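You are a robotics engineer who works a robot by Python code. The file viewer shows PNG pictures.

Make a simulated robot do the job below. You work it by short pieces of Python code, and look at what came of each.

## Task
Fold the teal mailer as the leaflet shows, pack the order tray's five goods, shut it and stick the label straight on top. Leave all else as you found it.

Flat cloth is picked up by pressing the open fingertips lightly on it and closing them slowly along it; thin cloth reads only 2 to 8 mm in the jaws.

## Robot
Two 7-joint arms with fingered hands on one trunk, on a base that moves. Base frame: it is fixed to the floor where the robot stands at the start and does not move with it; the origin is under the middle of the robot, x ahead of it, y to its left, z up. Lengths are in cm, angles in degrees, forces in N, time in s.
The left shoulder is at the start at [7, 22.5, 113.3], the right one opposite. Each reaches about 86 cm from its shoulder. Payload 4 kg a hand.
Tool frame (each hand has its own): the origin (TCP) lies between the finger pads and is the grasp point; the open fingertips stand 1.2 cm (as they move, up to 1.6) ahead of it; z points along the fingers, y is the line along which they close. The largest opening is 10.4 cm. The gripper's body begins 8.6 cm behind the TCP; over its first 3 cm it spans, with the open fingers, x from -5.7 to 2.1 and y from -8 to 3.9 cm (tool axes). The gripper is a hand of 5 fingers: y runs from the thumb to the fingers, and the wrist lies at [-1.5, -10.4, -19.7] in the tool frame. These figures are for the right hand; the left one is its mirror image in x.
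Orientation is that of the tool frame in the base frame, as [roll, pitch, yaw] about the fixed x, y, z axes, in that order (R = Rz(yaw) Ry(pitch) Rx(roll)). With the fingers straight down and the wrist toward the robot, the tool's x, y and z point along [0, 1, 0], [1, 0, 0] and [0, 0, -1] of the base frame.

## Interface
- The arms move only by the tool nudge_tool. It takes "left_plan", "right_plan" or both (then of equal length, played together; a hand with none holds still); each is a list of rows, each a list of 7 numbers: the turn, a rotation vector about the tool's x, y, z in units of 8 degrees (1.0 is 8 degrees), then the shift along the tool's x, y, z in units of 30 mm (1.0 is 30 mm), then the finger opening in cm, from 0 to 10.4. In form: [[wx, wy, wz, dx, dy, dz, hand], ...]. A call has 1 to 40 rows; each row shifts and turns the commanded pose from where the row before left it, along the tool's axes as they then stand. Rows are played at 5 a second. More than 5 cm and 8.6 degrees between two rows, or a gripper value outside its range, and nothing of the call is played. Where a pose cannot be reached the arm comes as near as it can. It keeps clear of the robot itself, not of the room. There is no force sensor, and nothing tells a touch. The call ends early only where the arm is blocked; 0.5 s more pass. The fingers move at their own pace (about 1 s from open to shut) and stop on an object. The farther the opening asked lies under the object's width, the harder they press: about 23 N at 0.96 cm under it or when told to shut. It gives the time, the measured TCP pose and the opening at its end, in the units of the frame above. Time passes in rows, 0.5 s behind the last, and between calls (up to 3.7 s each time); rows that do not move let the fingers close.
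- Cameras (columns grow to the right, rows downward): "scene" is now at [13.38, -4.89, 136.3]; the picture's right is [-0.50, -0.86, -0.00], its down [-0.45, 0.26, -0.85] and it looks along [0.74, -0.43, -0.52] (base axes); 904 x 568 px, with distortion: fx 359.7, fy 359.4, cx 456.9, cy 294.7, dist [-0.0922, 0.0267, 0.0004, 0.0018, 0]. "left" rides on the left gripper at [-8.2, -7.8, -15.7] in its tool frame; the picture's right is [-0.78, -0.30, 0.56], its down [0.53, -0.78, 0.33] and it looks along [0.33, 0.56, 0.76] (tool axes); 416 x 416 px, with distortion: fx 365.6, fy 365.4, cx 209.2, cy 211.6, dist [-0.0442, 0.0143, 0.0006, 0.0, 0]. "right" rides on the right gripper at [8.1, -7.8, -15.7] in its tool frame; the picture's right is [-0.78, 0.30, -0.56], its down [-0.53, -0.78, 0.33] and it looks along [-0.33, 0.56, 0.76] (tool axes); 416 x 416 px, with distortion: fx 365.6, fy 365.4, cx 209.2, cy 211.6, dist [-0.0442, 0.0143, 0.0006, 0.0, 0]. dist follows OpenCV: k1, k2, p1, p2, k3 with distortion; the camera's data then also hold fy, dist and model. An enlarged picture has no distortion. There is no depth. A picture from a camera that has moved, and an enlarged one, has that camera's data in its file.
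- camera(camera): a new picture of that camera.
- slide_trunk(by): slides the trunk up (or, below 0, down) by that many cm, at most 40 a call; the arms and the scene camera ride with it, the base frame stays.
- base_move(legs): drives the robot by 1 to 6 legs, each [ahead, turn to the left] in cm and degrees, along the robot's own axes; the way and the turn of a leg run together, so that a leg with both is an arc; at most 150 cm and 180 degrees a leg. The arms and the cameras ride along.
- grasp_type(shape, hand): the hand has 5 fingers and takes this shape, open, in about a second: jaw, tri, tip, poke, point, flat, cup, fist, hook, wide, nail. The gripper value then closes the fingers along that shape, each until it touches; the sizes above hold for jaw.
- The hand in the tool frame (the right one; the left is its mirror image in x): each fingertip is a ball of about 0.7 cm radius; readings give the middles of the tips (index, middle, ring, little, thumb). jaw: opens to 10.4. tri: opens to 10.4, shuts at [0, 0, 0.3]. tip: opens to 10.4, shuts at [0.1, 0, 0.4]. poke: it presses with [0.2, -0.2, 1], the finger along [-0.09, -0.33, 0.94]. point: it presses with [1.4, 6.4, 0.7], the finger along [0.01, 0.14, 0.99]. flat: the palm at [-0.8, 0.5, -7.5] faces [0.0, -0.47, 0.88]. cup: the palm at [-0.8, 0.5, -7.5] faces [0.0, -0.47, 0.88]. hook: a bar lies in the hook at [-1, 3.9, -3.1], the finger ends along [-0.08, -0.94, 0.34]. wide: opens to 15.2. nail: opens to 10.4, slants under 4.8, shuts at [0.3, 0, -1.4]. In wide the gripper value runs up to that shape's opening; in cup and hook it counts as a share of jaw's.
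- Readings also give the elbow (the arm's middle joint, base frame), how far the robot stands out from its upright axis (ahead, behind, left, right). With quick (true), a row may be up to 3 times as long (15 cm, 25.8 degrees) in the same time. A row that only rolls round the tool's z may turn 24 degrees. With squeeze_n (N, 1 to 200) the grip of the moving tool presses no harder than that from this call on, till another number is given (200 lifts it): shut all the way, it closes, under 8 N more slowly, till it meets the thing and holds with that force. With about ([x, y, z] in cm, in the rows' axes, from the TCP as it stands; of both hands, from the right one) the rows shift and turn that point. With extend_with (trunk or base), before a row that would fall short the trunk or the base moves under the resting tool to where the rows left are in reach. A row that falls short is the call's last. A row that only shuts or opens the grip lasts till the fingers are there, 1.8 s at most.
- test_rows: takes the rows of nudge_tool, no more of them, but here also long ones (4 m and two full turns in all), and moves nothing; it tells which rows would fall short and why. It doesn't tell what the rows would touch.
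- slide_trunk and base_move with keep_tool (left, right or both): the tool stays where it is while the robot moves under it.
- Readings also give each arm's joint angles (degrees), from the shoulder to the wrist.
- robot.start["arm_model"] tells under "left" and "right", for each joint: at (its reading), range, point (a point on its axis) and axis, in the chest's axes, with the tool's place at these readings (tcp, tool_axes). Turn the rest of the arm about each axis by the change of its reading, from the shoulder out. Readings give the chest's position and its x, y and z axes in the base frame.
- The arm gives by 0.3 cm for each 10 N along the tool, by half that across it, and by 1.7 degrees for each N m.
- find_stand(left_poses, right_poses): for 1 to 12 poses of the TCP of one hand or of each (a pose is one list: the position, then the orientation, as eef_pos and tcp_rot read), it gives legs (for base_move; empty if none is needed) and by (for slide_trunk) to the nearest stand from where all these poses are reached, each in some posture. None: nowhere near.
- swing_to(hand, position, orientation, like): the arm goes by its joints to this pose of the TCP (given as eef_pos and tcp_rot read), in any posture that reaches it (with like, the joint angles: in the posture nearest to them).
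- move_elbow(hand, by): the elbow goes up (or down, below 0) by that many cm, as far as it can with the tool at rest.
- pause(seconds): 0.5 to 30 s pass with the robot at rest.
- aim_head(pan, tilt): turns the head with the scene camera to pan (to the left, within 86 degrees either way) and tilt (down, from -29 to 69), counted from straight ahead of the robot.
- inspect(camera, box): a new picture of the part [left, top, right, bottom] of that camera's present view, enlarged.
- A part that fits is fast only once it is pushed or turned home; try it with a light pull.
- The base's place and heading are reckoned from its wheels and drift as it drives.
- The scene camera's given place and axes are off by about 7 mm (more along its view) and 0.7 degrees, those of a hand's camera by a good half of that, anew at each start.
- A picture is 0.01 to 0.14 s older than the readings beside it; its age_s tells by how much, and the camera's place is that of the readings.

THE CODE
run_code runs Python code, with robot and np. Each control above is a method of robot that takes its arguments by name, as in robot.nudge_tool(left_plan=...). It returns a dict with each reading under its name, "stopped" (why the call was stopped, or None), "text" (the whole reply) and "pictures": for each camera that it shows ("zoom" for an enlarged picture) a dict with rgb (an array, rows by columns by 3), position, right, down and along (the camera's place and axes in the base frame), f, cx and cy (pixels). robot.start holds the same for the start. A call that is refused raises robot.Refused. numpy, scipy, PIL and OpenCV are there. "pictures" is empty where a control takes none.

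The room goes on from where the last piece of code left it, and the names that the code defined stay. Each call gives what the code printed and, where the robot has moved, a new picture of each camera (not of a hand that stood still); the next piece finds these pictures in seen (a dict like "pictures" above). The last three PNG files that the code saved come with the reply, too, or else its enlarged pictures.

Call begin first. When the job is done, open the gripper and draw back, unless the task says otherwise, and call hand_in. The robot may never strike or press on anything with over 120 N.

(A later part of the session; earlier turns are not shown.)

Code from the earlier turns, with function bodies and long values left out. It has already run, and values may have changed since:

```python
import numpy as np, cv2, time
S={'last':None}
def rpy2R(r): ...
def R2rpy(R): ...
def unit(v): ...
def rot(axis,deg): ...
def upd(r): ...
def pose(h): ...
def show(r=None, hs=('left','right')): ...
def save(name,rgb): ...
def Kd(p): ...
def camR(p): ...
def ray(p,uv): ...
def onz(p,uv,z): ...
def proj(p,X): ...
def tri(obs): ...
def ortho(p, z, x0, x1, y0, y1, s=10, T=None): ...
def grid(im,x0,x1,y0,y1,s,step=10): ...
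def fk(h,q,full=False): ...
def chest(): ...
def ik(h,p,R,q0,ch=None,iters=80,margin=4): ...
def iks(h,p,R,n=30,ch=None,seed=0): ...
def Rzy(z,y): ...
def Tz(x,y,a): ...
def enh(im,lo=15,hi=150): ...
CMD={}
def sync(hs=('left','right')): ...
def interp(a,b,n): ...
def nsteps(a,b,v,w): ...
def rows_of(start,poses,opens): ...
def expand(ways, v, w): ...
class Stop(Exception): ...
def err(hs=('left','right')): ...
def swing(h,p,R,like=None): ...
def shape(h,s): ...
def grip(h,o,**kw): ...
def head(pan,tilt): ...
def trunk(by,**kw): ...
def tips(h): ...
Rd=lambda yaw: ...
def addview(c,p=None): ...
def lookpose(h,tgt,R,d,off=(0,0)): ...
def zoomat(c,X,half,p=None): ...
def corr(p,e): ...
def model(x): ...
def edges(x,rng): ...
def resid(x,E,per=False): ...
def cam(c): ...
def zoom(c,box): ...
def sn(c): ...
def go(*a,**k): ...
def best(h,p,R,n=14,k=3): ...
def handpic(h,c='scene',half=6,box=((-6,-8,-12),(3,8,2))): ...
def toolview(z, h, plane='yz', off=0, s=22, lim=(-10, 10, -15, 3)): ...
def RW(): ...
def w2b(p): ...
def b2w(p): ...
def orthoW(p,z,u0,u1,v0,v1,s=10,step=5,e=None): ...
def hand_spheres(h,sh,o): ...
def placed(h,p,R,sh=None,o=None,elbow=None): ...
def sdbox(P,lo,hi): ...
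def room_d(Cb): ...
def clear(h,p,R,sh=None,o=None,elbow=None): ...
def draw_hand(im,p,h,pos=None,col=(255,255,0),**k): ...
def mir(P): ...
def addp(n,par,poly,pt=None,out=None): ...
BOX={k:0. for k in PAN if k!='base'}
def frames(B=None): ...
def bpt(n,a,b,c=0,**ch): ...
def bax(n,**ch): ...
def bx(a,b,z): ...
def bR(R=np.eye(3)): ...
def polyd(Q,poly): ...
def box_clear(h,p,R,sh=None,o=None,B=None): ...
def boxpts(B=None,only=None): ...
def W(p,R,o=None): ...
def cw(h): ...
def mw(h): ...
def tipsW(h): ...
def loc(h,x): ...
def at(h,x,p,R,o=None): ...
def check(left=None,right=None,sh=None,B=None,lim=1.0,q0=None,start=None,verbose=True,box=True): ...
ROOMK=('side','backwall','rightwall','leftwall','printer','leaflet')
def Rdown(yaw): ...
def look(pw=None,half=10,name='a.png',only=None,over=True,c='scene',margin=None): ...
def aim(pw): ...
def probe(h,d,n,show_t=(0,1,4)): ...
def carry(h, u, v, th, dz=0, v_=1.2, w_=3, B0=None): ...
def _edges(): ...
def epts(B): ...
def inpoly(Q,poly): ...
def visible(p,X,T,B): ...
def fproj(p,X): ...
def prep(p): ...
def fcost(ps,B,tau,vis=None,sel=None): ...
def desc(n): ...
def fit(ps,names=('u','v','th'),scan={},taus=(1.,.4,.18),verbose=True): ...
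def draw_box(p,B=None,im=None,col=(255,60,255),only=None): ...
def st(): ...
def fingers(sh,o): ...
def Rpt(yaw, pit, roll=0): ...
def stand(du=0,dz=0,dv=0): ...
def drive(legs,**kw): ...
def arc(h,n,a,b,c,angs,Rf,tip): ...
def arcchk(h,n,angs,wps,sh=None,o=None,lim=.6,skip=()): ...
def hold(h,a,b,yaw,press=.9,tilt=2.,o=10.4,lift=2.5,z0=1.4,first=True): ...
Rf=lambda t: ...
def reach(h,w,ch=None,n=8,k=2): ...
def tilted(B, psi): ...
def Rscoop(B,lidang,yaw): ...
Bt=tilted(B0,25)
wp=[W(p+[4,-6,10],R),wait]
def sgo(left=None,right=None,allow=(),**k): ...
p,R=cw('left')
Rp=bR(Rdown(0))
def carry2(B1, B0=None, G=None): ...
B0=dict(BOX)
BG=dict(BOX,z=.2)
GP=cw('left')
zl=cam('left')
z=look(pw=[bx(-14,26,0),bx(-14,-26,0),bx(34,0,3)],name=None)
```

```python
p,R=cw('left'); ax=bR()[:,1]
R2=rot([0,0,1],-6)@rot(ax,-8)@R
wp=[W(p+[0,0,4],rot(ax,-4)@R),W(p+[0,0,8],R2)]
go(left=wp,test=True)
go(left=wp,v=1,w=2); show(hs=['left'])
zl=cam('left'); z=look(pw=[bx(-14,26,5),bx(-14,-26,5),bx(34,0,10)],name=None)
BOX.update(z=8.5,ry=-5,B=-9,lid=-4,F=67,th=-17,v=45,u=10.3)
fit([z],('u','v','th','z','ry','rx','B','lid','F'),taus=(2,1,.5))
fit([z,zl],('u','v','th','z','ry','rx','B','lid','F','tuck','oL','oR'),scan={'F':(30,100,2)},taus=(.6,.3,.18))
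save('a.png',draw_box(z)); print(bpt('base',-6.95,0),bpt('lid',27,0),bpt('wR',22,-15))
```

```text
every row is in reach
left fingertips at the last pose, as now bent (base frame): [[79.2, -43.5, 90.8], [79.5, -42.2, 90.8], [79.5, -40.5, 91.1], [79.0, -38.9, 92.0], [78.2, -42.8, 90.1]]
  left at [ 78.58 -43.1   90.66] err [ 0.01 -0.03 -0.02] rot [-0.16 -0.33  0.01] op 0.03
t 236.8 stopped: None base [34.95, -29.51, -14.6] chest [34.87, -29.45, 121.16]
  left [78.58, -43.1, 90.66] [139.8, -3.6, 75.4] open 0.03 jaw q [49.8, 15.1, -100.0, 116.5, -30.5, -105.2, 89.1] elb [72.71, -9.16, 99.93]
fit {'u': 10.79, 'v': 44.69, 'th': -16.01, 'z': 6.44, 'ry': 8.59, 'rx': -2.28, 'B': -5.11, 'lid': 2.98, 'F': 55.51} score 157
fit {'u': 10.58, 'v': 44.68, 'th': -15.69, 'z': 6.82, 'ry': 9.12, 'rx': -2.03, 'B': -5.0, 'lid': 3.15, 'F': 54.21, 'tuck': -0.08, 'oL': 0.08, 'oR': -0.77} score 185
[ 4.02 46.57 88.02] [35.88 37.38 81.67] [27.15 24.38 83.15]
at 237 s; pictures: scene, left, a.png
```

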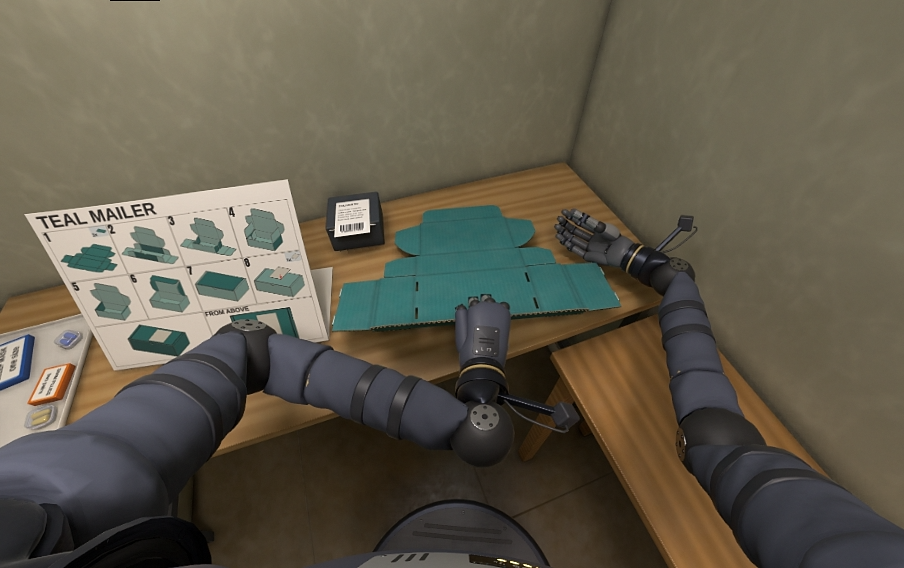

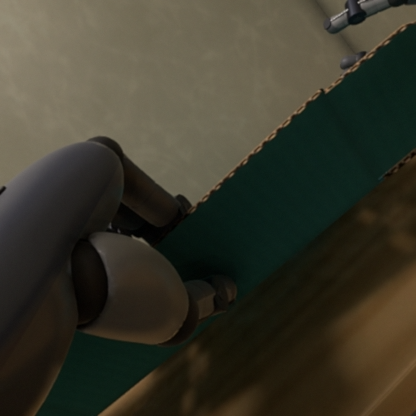

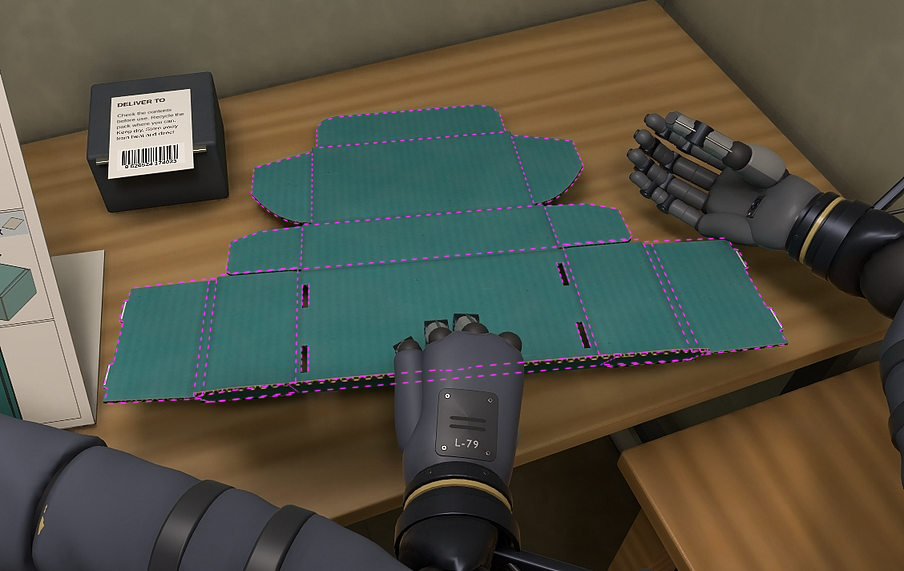

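```python
p,R=cw('left'); ax=bR()[:,1]
go(left=W(p+[0.5,0,6],rot(ax,20)@R),v=1,w=3)
z=look(pw=[bx(-14,26,12),bx(-14,-26,12),bx(34,0,5)],name=None)
BOX.update(z=BOX['z']+4.8,ry=18,F=63)
fit([z],('u','v','th','z','ry','rx','B','lid','F'),taus=(2,1,.5,.2))
save('a.png',draw_box(z)); print(bpt('base',-6.95,0),bpt('tuck',33.3,0),bpt('wR',22,-15),bpt('wR',18,-15))
def Rscoop2(lidang,yaw,pit): return rot([0,0,1],BOX['th'])@rot([0,1,0],-lidang)@rot([0,0,1],-yaw)@rot([1,0,0],-pit)@Rzy([0,1,0],[0,0,-1])
grip('right',9)
for la,yaw,pit in ((-5,25,8),(5,25,8),(-5,35,8)):
    w=at('right',(0,5.2,0),bpt('wR',21.5,-11,-1.6),Rscoop2(la,yaw,pit)); d=box_clear('right',w[0],w[1]); d.update(clear('right',w[0],w[1]))
    print(la,yaw,pit,reach('right',w,k=1),{k:(round(x[0],1),x[1]) for k,x in d.items() if x[0]<3})
```

```text
left at [ 79.06 -43.01  96.78] err [ 0.   -0.03  0.1 ] rot [ 0.03 -0.1   0.03] op 0.03
fit {'u': 10.31, 'v': 45.02, 'th': -16.22, 'z': 11.35, 'ry': 18.83, 'rx': -1.43, 'B': -2.18, 'lid': 1.3, 'F': 60.71} score 131
[ 4.04 46.91 93.68] [40.17 36.05 80.23] [25.86 24.77 84.4 ] [22.28 25.85 85.74]
right open 9.2 tips [[0.67, 5.15, 0.45], [-1.11, 5.2, 0.47], [-2.8, 5.16, 0.03], [-4.3, 5.25, -1.65], [0.01, -5.3, 0.31]]
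-5 25 8 [] {'B': (2.1, 'little1'), 'lid': (0.8, 'indextip'), 'eBR': (-0.6, 'little0'), 'wR': (-0.8, 'index0'), 'table': (2.0, 'middle2')}
5 25 8 [(30, [75, 16, -107, 32, -27, 48, -90], [-16, 24, 112])] {'B': (2.8, 'little1'), 'lid': (0.7, 'indextip'), 'eBR': (-0.6, 'palm'), 'wR': (-0.9, 'index0'), 'table': (1.8, 'middle2')}
-5 35 8 [(26, [56, 3, -11, 33, -130, 72, -65], [-16, 30, 105])] {'B': (1.3, 'little0'), 'lid': (0.9, 'indextip'), 'eBR': (-1.2, 'palm'), 'wR': (-0.9, 'index0'), 'table': (2.0, 'middle2')}
at 240 s; pictures: scene, right, left, a.png
```

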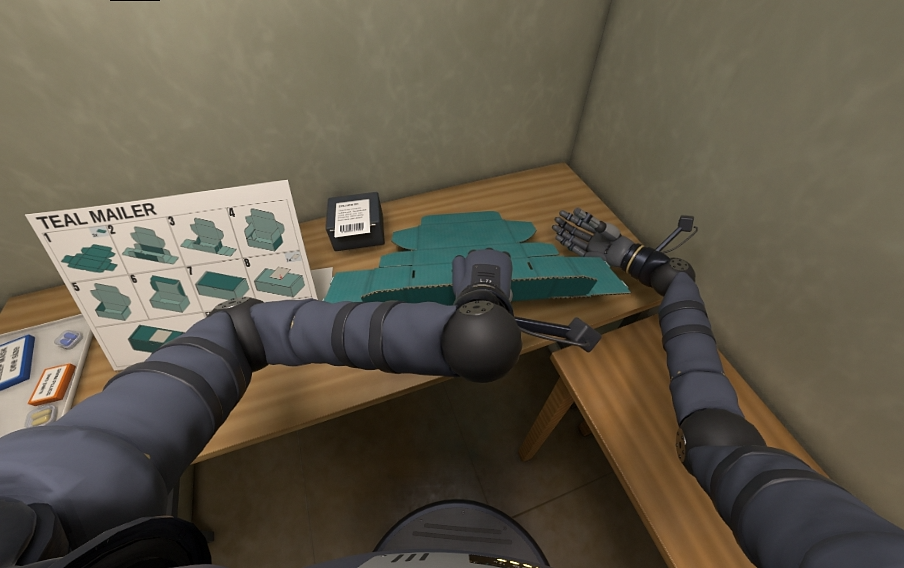

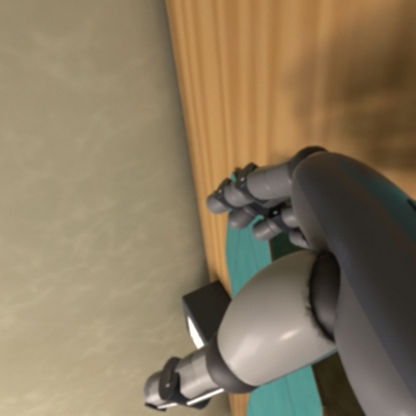

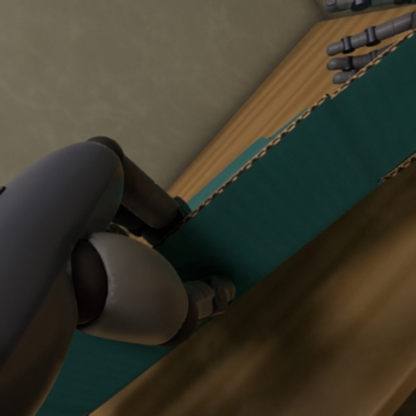

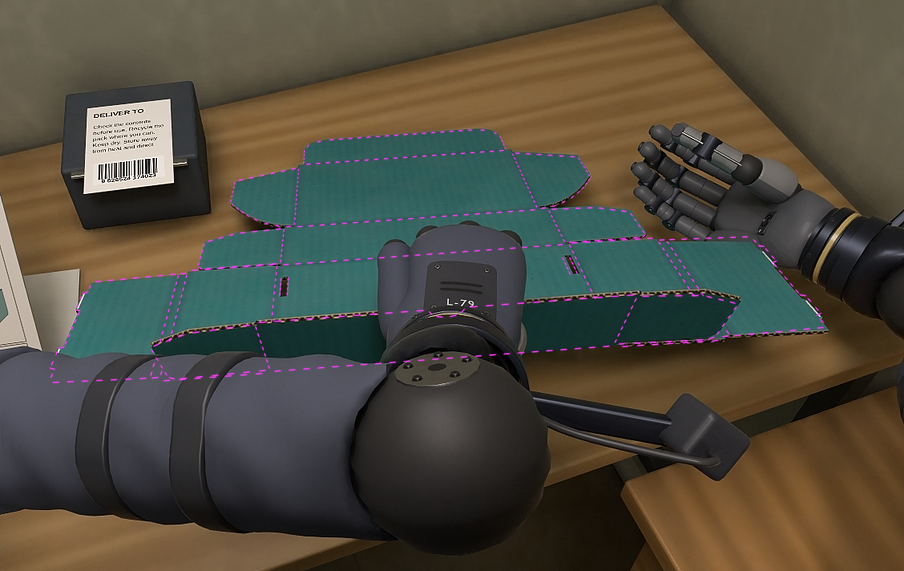

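```python
trunk(-7,keep_tool='both'); grip('right',6); show()
z=look(pw=[bx(-14,26,12),bx(-14,-26,12),bx(34,0,5)],name=None); fit([z],('u','v','th','z','ry','rx','B','lid','F'),taus=(1,.5,.2))
for la,yaw,pit,a,c in ((-8,20,0,21.5,-1.2),(-8,20,0,22.5,-1.0),(0,15,0,22.5,-1.2),(0,10,0,22.,-1.3)):
    w=at('right',(0,3,0),bpt('wR',a,-11,c),Rscoop2(la,yaw,pit)); d=box_clear('right',w[0],w[1]); d.update(clear('right',w[0],w[1]))
    print(la,yaw,pit,reach('right',w,k=1),{k:(round(x[0],1),x[1]) for k,x in d.items() if x[0]<3})
```

```text
right open 6.0 tips [[0.61, 3.68, 0.35], [-1.25, 3.68, 0.47], [-2.75, 3.75, -0.03], [-4.18, 3.55, -1.04], [0.02, -3.87, 0.4]]
t 243.6 stopped: None base [34.95, -29.51, -14.6] chest [34.75, -29.54, 114.3]
  left [79.08, -42.94, 96.8] [159.7, -0.4, 74.7] open 0.03 jaw q [65.2, 13.0, -75.4, 126.8, 12.2, -115.2, 80.0] elb [77.48, -11.54, 101.12]
  right [98.74, -64.33, 92.62] [-61.8, -36.6, -51.4] open 6.0 jaw q [32.5, 18.0, -4.5, 66.4, 92.1, -53.1, 69.5] elb [51.44, -67.31, 89.33]
fit {'u': 10.47, 'v': 44.88, 'th': -15.38, 'z': 11.07, 'ry': 17.79, 'rx': -0.7, 'B': -2.58, 'lid': 0.09, 'F': 65.42} score 109
-8 20 0 [] {'lid': (1.0, 'indextip'), 'eBR': (0.6, 'palm'), 'wR': (0.4, 'index0'), 'table': (0.5, 'middle1')}
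-8 20 0 [] {'lid': (0.9, 'indextip'), 'eBR': (1.5, 'palm'), 'wR': (0.2, 'index0'), 'table': (0.4, 'middle1')}
0 15 0 [] {'lid': (0.9, 'indextip'), 'eBR': (2.3, 'palm'), 'wR': (0.4, 'index1'), 'table': (-0.2, 'middle1')}
0 10 0 [] {'lid': (1.0, 'indextip'), 'eBR': (2.7, 'palm'), 'wR': (0.4, 'index0'), 'table': (-0.1, 'middle1')}
at 244 s; pictures: scene, right, 280_zoom.png
```

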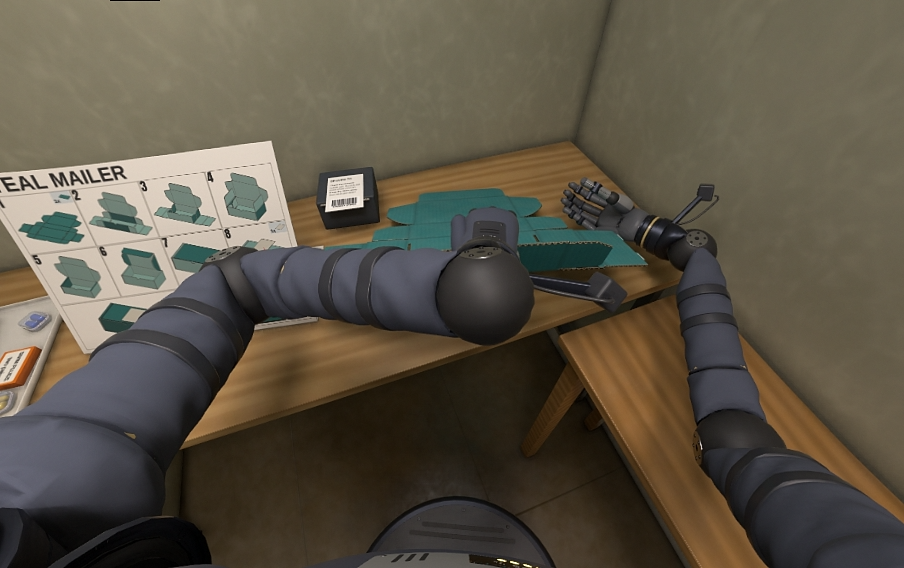

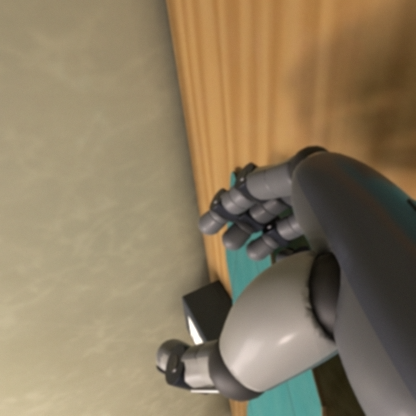

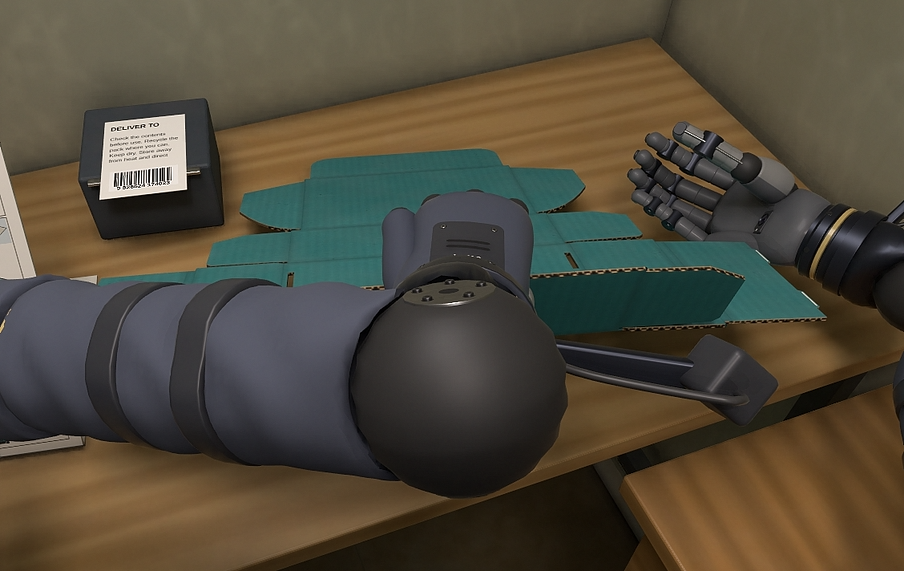

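```python
c0=dict(CMD)
trunk(4,keep_tool='both')
drive([[3,14]],keep_tool='both'); show()
aim(bx(5,-5,5))
z=look(pw=[bx(-14,26,12),bx(-14,-26,12),bx(34,0,5)],name=None); fit([z],('u','v','th','z','ry','rx','B','lid','F'),taus=(1,.5,.2)); save('a.png',draw_box(z))
for la,yaw,pit,a,c in ((-8,20,0,21.5,-1.1),(-8,28,0,22.5,-1.0),(-5,15,0,22,-1.0)):
    w=at('right',(0,3,0),bpt('wR',a,-11,c),Rscoop2(la,yaw,pit)); d=box_clear('right',w[0],w[1]); d.update(clear('right',w[0],w[1]))
    print(la,yaw,pit,reach('right',w,k=1),{k:(round(x[0],1),x[1]) for k,x in d.items() if x[0]<3})
```

```text
robot [-35.41  65.57 118.24] heading -10.299999999999999 None 
t 247.8 stopped: None base [37.49, -29.62, -0.1] chest [37.66, -29.89, 118.24]
  left [79.19, -42.83, 96.86] [159.7, 0.0, 75.0] open 0.03 jaw q [62.9, 0.6, -84.6, 119.6, 7.9, -107.2, 80.3] elb [74.08, -9.09, 103.55]
  right [99.04, -64.07, 92.61] [-61.9, -36.8, -51.0] open 6.0 jaw q [9.6, 27.2, 12.8, 80.8, 99.1, -51.4, 67.5] elb [51.31, -67.86, 89.63]
fit {'u': 10.22, 'v': 45.24, 'th': -15.18, 'z': 11.41, 'ry': 18.95, 'rx': -0.85, 'B': -1.51, 'lid': 0.5, 'F': 60.48} score 136
-8 20 0 [(47, [73, 43, -100, 50, -28, 55, -85], [-12, 17, 110])] {'lid': (1.0, 'indextip'), 'eBR': (0.7, 'palm'), 'wR': (0.4, 'index0'), 'table': (0.9, 'middle1')}
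-8 28 0 [(55, [56, 44, -64, 57, -63, 54, -64], [-16, 17, 105])] {'lid': (0.9, 'indextip'), 'eBR': (0.1, 'palm'), 'wR': (0.4, 'index1'), 'table': (0.7, 'middle1')}
-5 15 0 [(39, [71, 39, -96, 41, -29, 62, -92], [-11, 19, 109])] {'lid': (0.8, 'indextip'), 'eBR': (1.9, 'palm'), 'wR': (0.2, 'index0'), 'table': (0.6, 'middle1')}
at 249 s; pictures: scene, a.png
```

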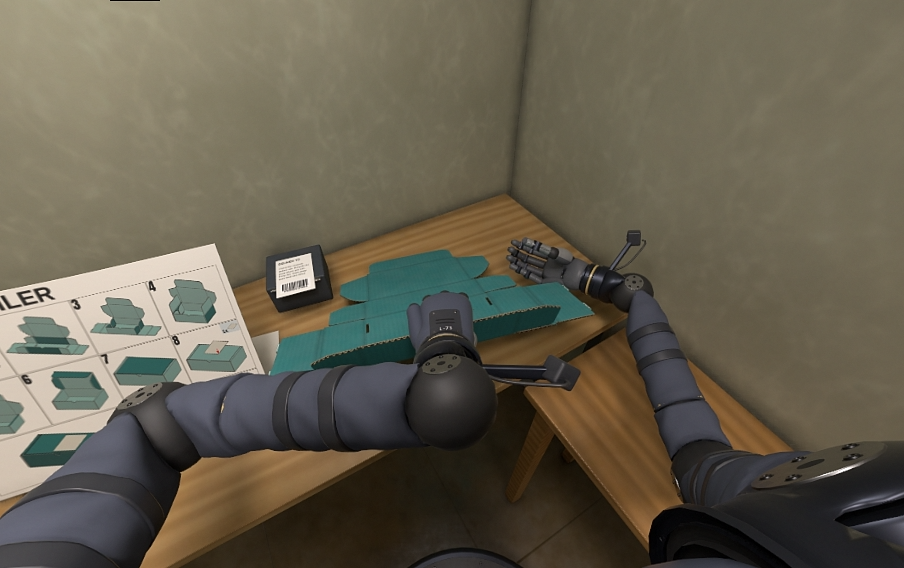

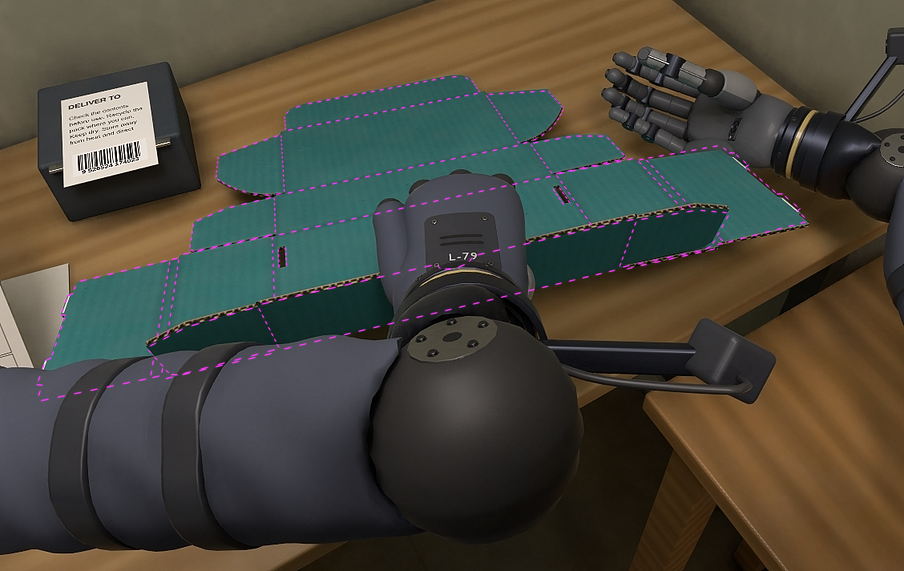

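```python
Ri=Rscoop2(-7,20,0); pin=bpt('wR',22,-10.8,-1.15)
wp=[at('right',(0,3,7.5),pin+[0,0,2.5],Ri),at('right',(0,3,7.5),pin+[0,0,.1],Ri),at('right',(0,3,0),pin,Ri)]
check(right=wp,lim=1.5)
sgo(right=wp[:2],verbose=False,v=2); show(hs=['right']); print(tipsW('right'))
go(right=wp[2],v=1); print(tipsW('right'))
z=look(pw=[bx(0,0,12),bx(0,-30,12),bx(34,0,0),bx(30,-25,0)],name='a.png')
```

```text
chk right n 13 ikerr 0.0 margin 30 {'table': (0.6, 'middle1', 12), 'lid': (0.9, 'indextip', 12), 'eBR': (1.0, 'palm', 12), 'iR': (0.5, 'palm', 1), 'wR': (0.4, 'index1', 12)}
  right at [102.36 -61.06  86.56] err [-0.21  0.17 -0.  ] rot [-0.08  0.06 -0.07] op 6.0
t 251.6 stopped: None base [37.49, -29.62, -0.2] chest [37.68, -29.88, 118.24]
  right [102.36, -61.06, 86.56] [-92.5, 6.6, -25.2] open 6.0 jaw q [41.2, 35.6, -15.9, 51.2, 87.4, -84.0, 104.6] elb [63.56, -71.39, 99.07]
[[23.   23.48 82.82]
 [21.64 24.46 83.03]
 [20.05 25.14 83.14]
 [18.34 25.1  83.56]
 [23.45 23.63 90.38]]
  right at [105.51 -54.42  86.17] err [-0.21  0.01  0.02] rot [-0.12 -0.03 -0.07] op 6.0
[[27.29 29.46 82.43]
 [25.92 30.44 82.63]
 [24.33 31.11 82.74]
 [22.62 31.07 83.16]
 [27.72 29.61 89.99]]
at 253 s; pictures: scene, right, a.png
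```

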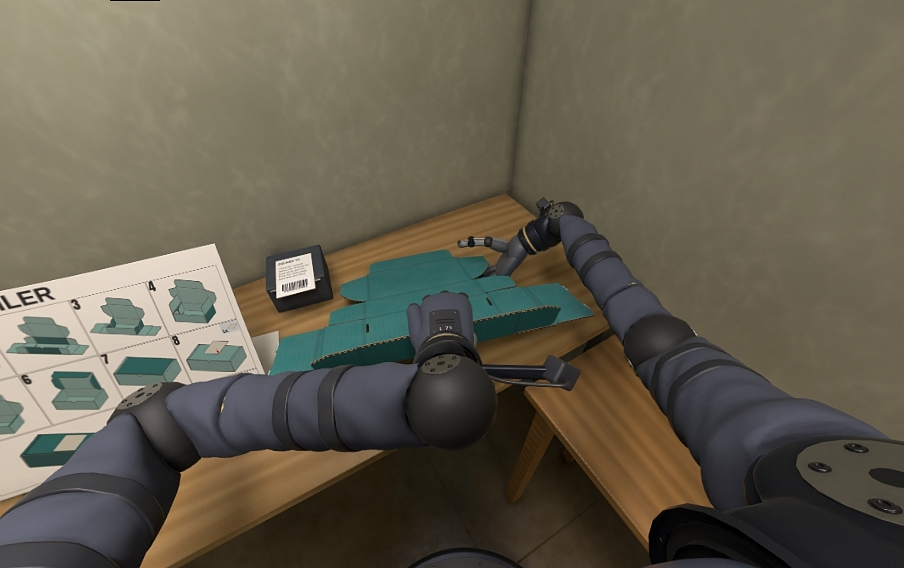

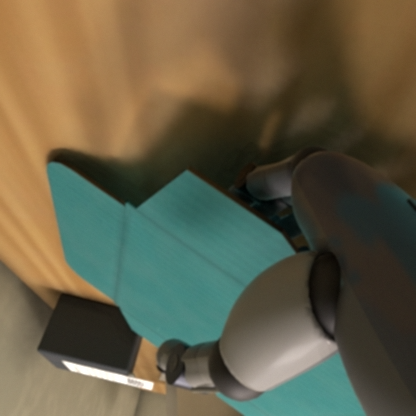

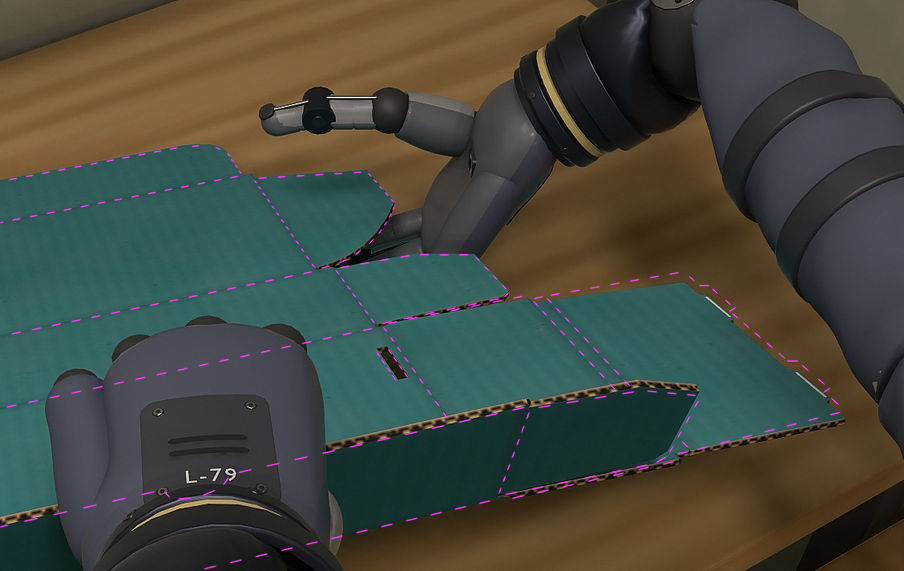

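```python
p,R=cw('left'); ax=bR()[:,1]
pr,Rr=cw('right'); fp=pr+Rr@np.array([0,3,0])
R1=Rscoop2(3,20,0); R2=Rscoop2(15,20,0)
go(left=[W(p+[0,0,-6],rot(ax,4)@R),W(p+[0.3,0,-13.7],rot(ax,10)@R)],right=[at('right',(0,3,0),fp+[0.3,0,2],R1),at('right',(0,3,0),fp+[0.3,0,4.6],R2)],v=1,w=3)
z=look(pw=[bx(-10,26,0),bx(-10,-26,0),bx(34,0,12)],name=None)
BOX.update(z=1.2,ry=-10,F=85,B=5,lid=2)
fit([z],('u','v','th','z','ry','rx','B','lid','F'),taus=(2,1,.5,.2)); save('a.png',draw_box(z))
```

```text
left at [ 79.46 -42.98  83.16] err [-0.03 -0.2   0.  ] rot [0.26 0.09 0.25] op 0.03
  right at [104.63 -54.29  90.78] err [-0.24 -0.01  0.11] rot [-0.13  0.04 -0.31] op 6.0
fit {'u': 10.93, 'v': 44.95, 'th': -17.25, 'z': 2.14, 'ry': -14.16, 'rx': -0.69, 'B': 1.22, 'lid': 1.64, 'F': 85.59} score 164
at 257 s; pictures: scene, right, left, a.png
```

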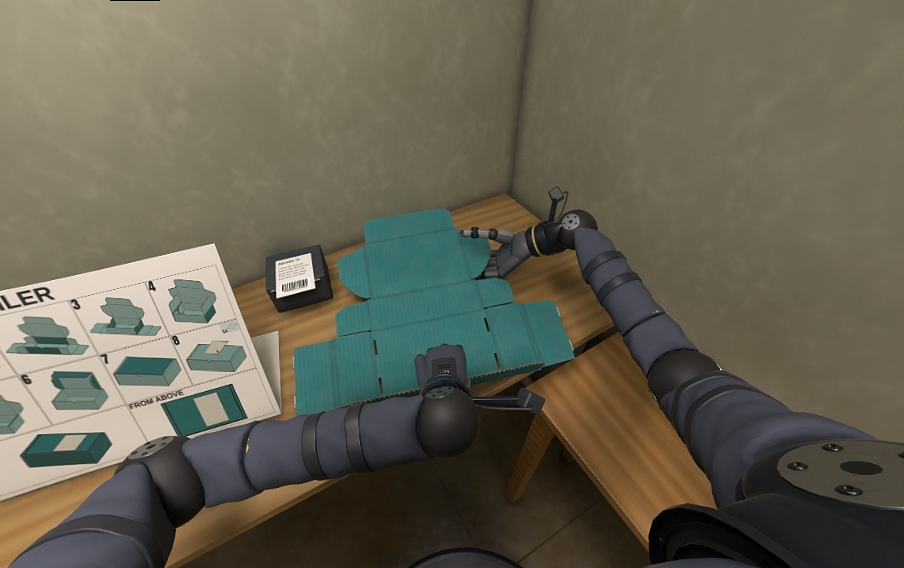

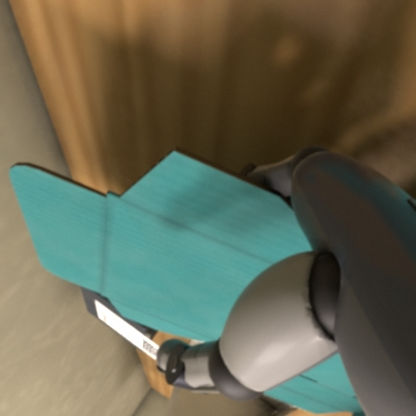

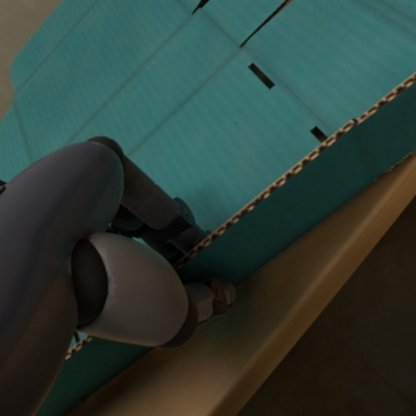

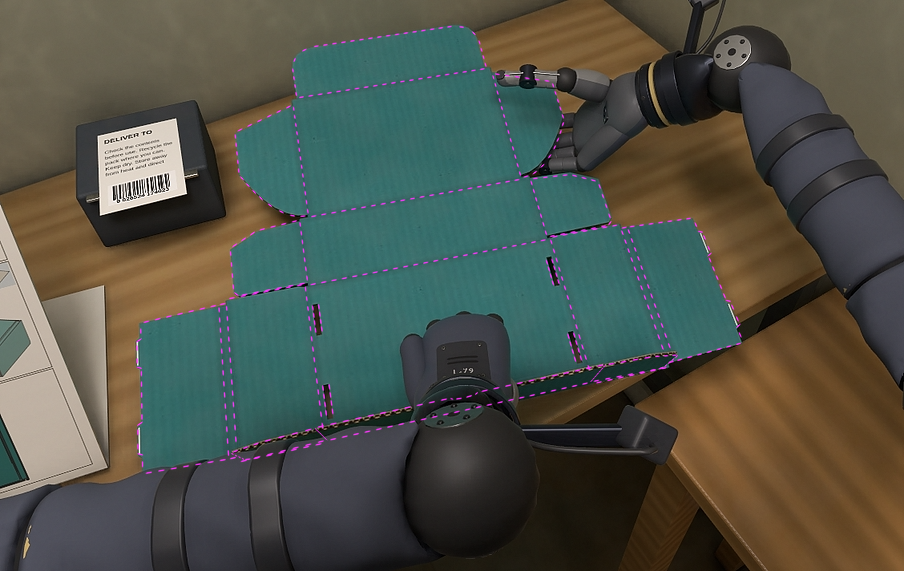

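```python
p,R=cw('left'); go(left=W(p+[0,0,-.35],R)); grip('left',5,squeeze_n=200)
p,R=cw('left')
sgo(left=[W(p-R[:,2]*9,R),at('left',(0,0,0),bx(0,1,14),bR(Rdown(-90)),10.4)])
z=look(pw=[bx(-10,26,0),bx(-10,-26,0),bx(34,0,12)],name=None)
fit([z,cam('left')],('u','v','th','z','ry','rx','B','lid','F'),scan={'F':(50,110,2)},taus=(1,.5,.2)); save('a.png',draw_box(z)); show()
```

```text
left at [ 79.37 -42.92  82.68] err [-0.12 -0.14 -0.13] rot [0.26 0.09 0.25] op 0.03
left open 4.97 tips [[-0.61, 3.21, 0.36], [1.08, 3.24, 0.43], [2.64, 3.32, -0.03], [4.28, 3.43, -1.21], [0.05, -3.43, 0.32]]
 chk left n 16 ikerr 0.0 margin 12 {}
  left at [ 86.88 -41.09  94.11] err [-0.16 -0.1   0.11] rot [-0.16  0.32  0.15] op 9.83
fit {'u': 10.87, 'v': 45.02, 'th': -17.3, 'z': 2.19, 'ry': -14.16, 'rx': -1.04, 'B': 0.66, 'lid': 1.39, 'F': 76.71} score 229
t 263.2 stopped: None base [37.49, -29.62, -0.2] chest [37.72, -29.98, 118.32]
  left [86.88, -41.09, 94.11] [179.8, 0.3, -6.9] open 9.83 jaw q [74.5, 11.4, -76.5, 82.3, 92.2, -65.5, -31.5] elb [76.17, -2.79, 109.96]
  right [104.76, -54.2, 90.72] [-84.9, -14.0, -25.8] open 6.0 jaw q [33.5, 31.8, -13.1, 68.4, 85.2, -67.0, 99.7] elb [61.77, -69.52, 95.96]
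at 263 s; pictures: scene, left, a.png
```

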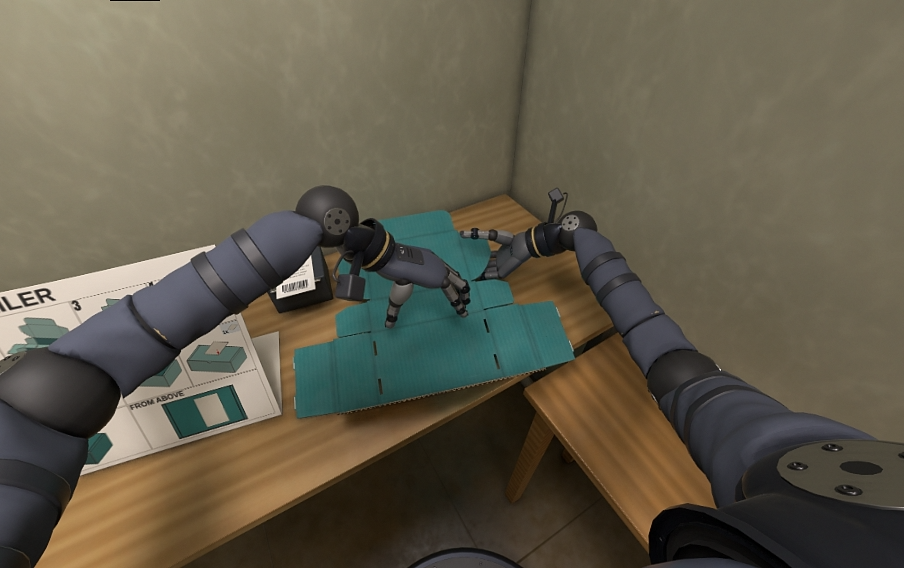

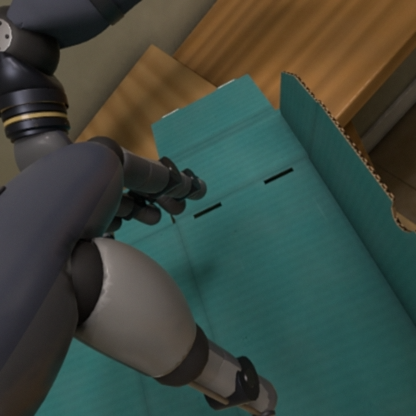

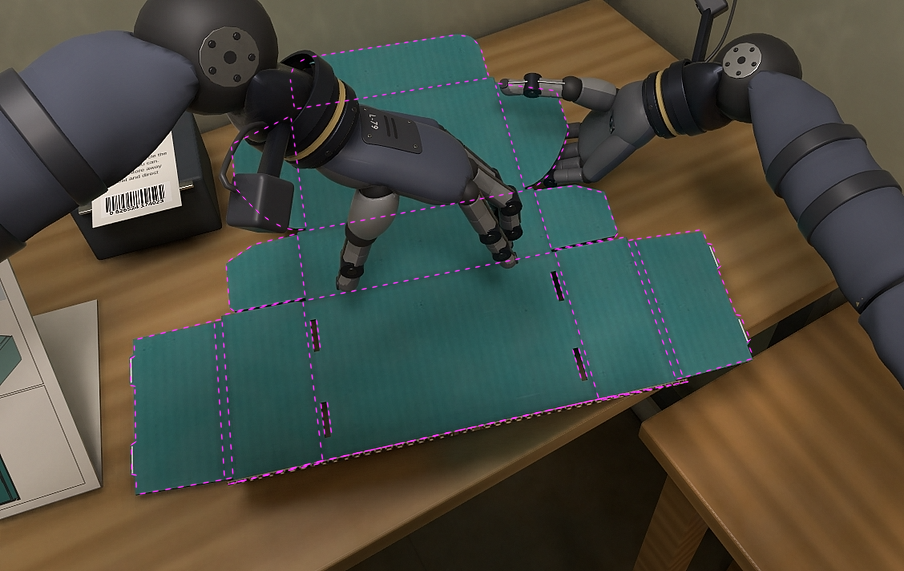

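```python
RLh=bR(Rdown(-90))@rot([1,0,0],-1.5)
sgo(left=[at('left',(0,0,0),bx(1.3,-2.5,5),RLh)],verbose=False)
go(left=[at('left',(0,0,0),bx(1.5,-2.5,0.4),RLh)],v=.6)
BOX.update(z=0,ry=0,rx=0,B=28,u=BOX['u']+.2)
z=look(pw=[bx(-10,26,0),bx(-10,-26,0),bx(34,0,14)],name=None)
fit([z,cam('left')],('u','v','th','B','lid','F','wR'),scan={'B':(10,50,1)},taus=(1,.5,.2)); save('a.png',draw_box(z)); err()
print(box_clear('right',*pose('right')))
```

```text
left at [ 87.61 -44.59  84.93] err [-0.22 -0.03 -0.07] rot [0.22 0.17 0.2 ] op 9.82
  left at [ 88.04 -44.67  81.16] err [ 0.01 -0.09  0.76] rot [-0.53 -0.24  0.7 ] op 10.2
fit {'u': 11.17, 'v': 45.02, 'th': -16.85, 'B': 37.07, 'lid': 1.69, 'F': 77.22, 'wR': -0.17} score 232
  left at [ 88.04 -44.67  81.16] err [ 0.01 -0.09  0.76] rot [-0.53 -0.24  0.7 ] op 10.2
  right at [104.65 -54.2   90.84] err [-0.22  0.08  0.17] rot [-0.13 -0.41  0.04] op 6.0
{'base': (8.607615525081902, 'little1'), 'F': (20.097322356194365, 'palm'), 'B': (2.3286266336835877, 'little1'), 'lid': (-0.27540770170872647, 'littletip'), 'tuck': (4.422625061001319, 'thumbtip'), 'eFL': (30.76595018938569, 'littletip'), 'eBL': (20.40242268926492, 'ringtip'), 'oL': (23.150084262948752, 'ringtip'), 'sL': (29.415454380628375, 'ringtip'), 'iL': (30.006201348267616, 'ringtip'), 'wL': (18.83621353390003, 'ringtip'), 'eFR': (18.749230241420264, 'palm'), 'eBR': (1.840428853481113, 'little0'), 'oR': (7.599157700043843, 'palm'), 'sR': (7.911690868827337, 'palm'), 'iR': (8.000079531800576, 'palm'), 'wR': (-0.8332184522499125, 'little1')}
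at 267 s; pictures: scene, left, a.png
```

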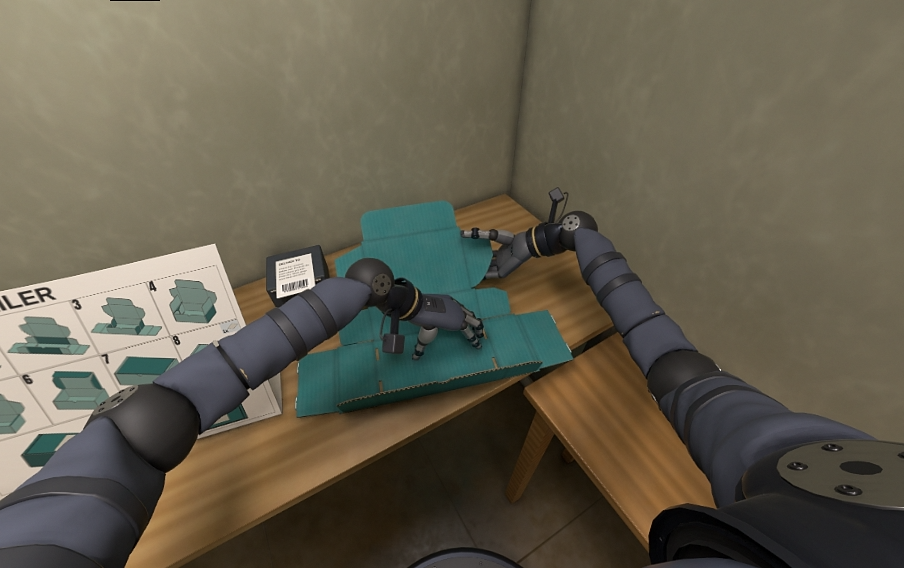

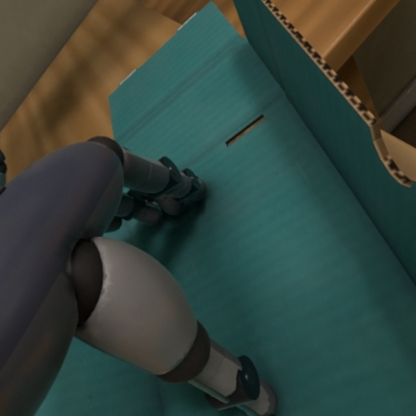

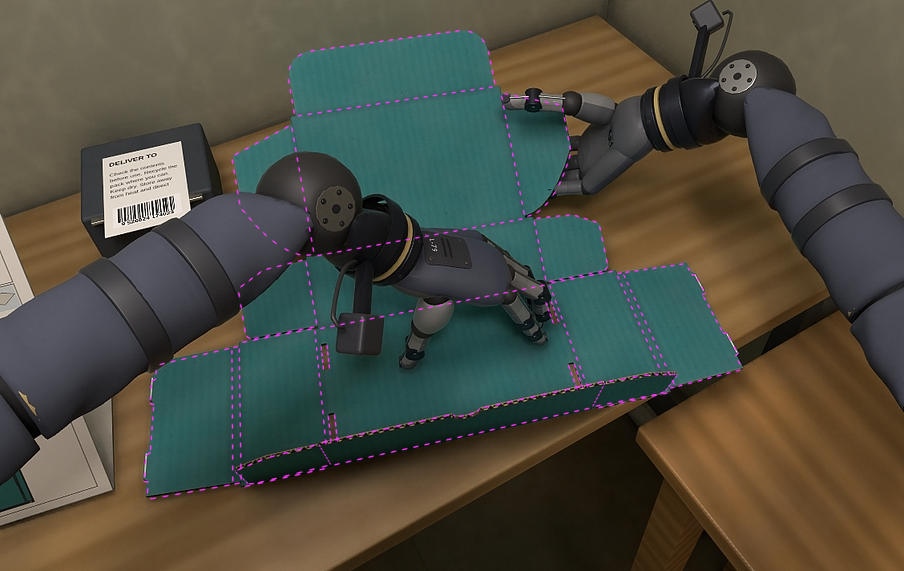

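```python
def wB(t,a=22.5,b=-9.8):
    la=np.interp(t,[30,85,130],[30,82,115]); R=Rscoop2(la,np.interp(t,[30,90],[16,8]),-8)
    return at('right',(0,3,0),bpt('lid',a,b,-.1,B=t,lid=0),R)
angs=[38,50,62,74,84,100,114,127]
wp=[wB(t) for t in angs]
arcchk('right','B',angs,wp,lim=1.5)
check(right=wp,box=False)
def Rtilt(yaw,t,ax='b'): return bR(rot([0,1,0],-t)@Rdown(yaw))
for tl,a in ((42,0),(45,-1),(35,-2),(50,0)):
    w=at('left',(-.3,0,.25),bx(a,1,1.0),Rtilt(-90,tl)); d=box_clear('left',w[0],w[1],B=dict(BOX,B=126,lid=0)); d.update(clear('left',w[0],w[1]))
    C1,r1,N1=placed('left',w[0],w[1]); C2,r2,N2=placed('right',wp[-1][0],wp[-1][1]); DD=np.linalg.norm(C1[:,None]-C2[None],axis=-1)-r1[:,None]-r2[None]
    print(tl,a,reach('left',w,k=1),{k:(round(x[0],1),x[1]) for k,x in d.items() if x[0]<2},DD.min().round(1))
```

```text
38 {'lid': (0.1, 'index2'), 'wR': (-0.1, 'index1')}
   50 {'lid': (0.2, 'index2'), 'wR': (-0.1, 'index1')}
   62 {'lid': (0.1, 'ringtip'), 'wR': (-0.1, 'little0')}
   74 {'lid': (0.1, 'ringtip'), 'wR': (-0.2, 'little0')}
   84 {'lid': (0.1, 'ringtip'), 'wR': (-0.2, 'little0')}
   100 {'lid': (-0.1, 'ringtip'), 'wR': (-0.6, 'little0')}
   114 {'lid': (-0.3, 'ringtip'), 'wR': (-0.9, 'little0')}
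   127 {'lid': (-0.5, 'ringtip'), 'wR': (-0.9, 'little1')}
 chk right n 19 ikerr 0.0 margin 34 {}
42 0 [(24, [16, 1, -42, 101, 21, -59, -67], [-14, 84, 87])] {'base': (-0.5, 'indextip'), 'F': (-0.1, 'palm'), 'B': (0.7, 'littletip'), 'lid': (0.5, 'little0'), 'tuck': (1.4, 'wrist'), 'table': (-0.3, 'indextip')} 4.7
45 -1 [(29, [77, 14, -118, 103, 2, -39, 31], [8, 87, 110])] {'base': (-0.6, 'indextip'), 'F': (-1.2, 'palm'), 'B': (1.9, 'littletip'), 'lid': (1.5, 'littletip'), 'table': (-0.4, 'indextip')} 4.8
35 -2 [(24, [17, 1, -43, 102, 24, -66, -62], [-14, 84, 87])] {'base': (-0.4, 'indextip'), 'F': (-0.3, 'palm'), 'lid': (1.0, 'little0'), 'tuck': (0.8, 'wrist'), 'table': (-0.3, 'indextip')} 4.8
50 0 [(38, [68, 17, -109, 102, -1, -40, 19], [6, 89, 105])] {'base': (-0.6, 'indextip'), 'F': (-1.5, 'palm'), 'B': (1.2, 'littletip'), 'lid': (0.9, 'littletip'), 'table': (-0.4, 'indextip')} 4.8
at 267 s; pictures: none, as the robot has not moved
```

```python
go(right=[wB(t) for t in (38,50,62,72,80)],v=1,w=3)
z=look(pw=[bx(-10,26,0),bx(-10,-26,0),bx(12,0,28)],name=None)
fit([z,cam('left')],('u','v','th','B','lid','F','wR'),scan={'B':(60,100,1)},taus=(1,.5,.2)); save('a.png',draw_box(z)); err()
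go(right=[wB(t) for t in (70,58,46,38)],v=1.5,w=4)
z=look(pw=[bx(-10,26,0),bx(-10,-26,0),bx(25,0,22)],name=None)
fit([z,cam('left')],('u','v','th','B','lid','F','wR'),scan={'B':(20,100,1)},taus=(1,.5,.2)); save('b.png',draw_box(z)); err()
```

```text
right at [ 92.58 -52.76  96.13] err [-0.13 -0.02  0.22] rot [-0.29 -0.19  0.  ] op 5.98
fit {'u': 11.13, 'v': 44.98, 'th': -16.95, 'B': 79.48, 'lid': 4.81, 'F': 77.54, 'wR': 4.57} score 217
  left at [ 88.03 -44.68  81.27] err [ 0.   -0.1   0.87] rot [-0.44 -0.35  0.6 ] op 9.49
  right at [ 92.58 -52.76  96.13] err [-0.13 -0.02  0.22] rot [-0.29 -0.19  0.  ] op 5.98
  right at [103.08 -53.88  91.83] err [ 0.01  0.14 -0.01] rot [-0.26 -0.33 -0.12] op 6.02
fit {'u': 11.18, 'v': 44.97, 'th': -17.09, 'B': 45.81, 'lid': 5.04, 'F': 77.39, 'wR': 4.12} score 236
  left at [ 88.03 -44.72  81.25] err [ 0.   -0.14  0.85] rot [-0.25 -0.37  0.5 ] op 9.45
  right at [103.08 -53.88  91.83] err [ 0.01  0.14 -0.01] rot [-0.26 -0.33 -0.12] op 6.02
at 278 s; pictures: scene, right, left, a.png, b.png
```

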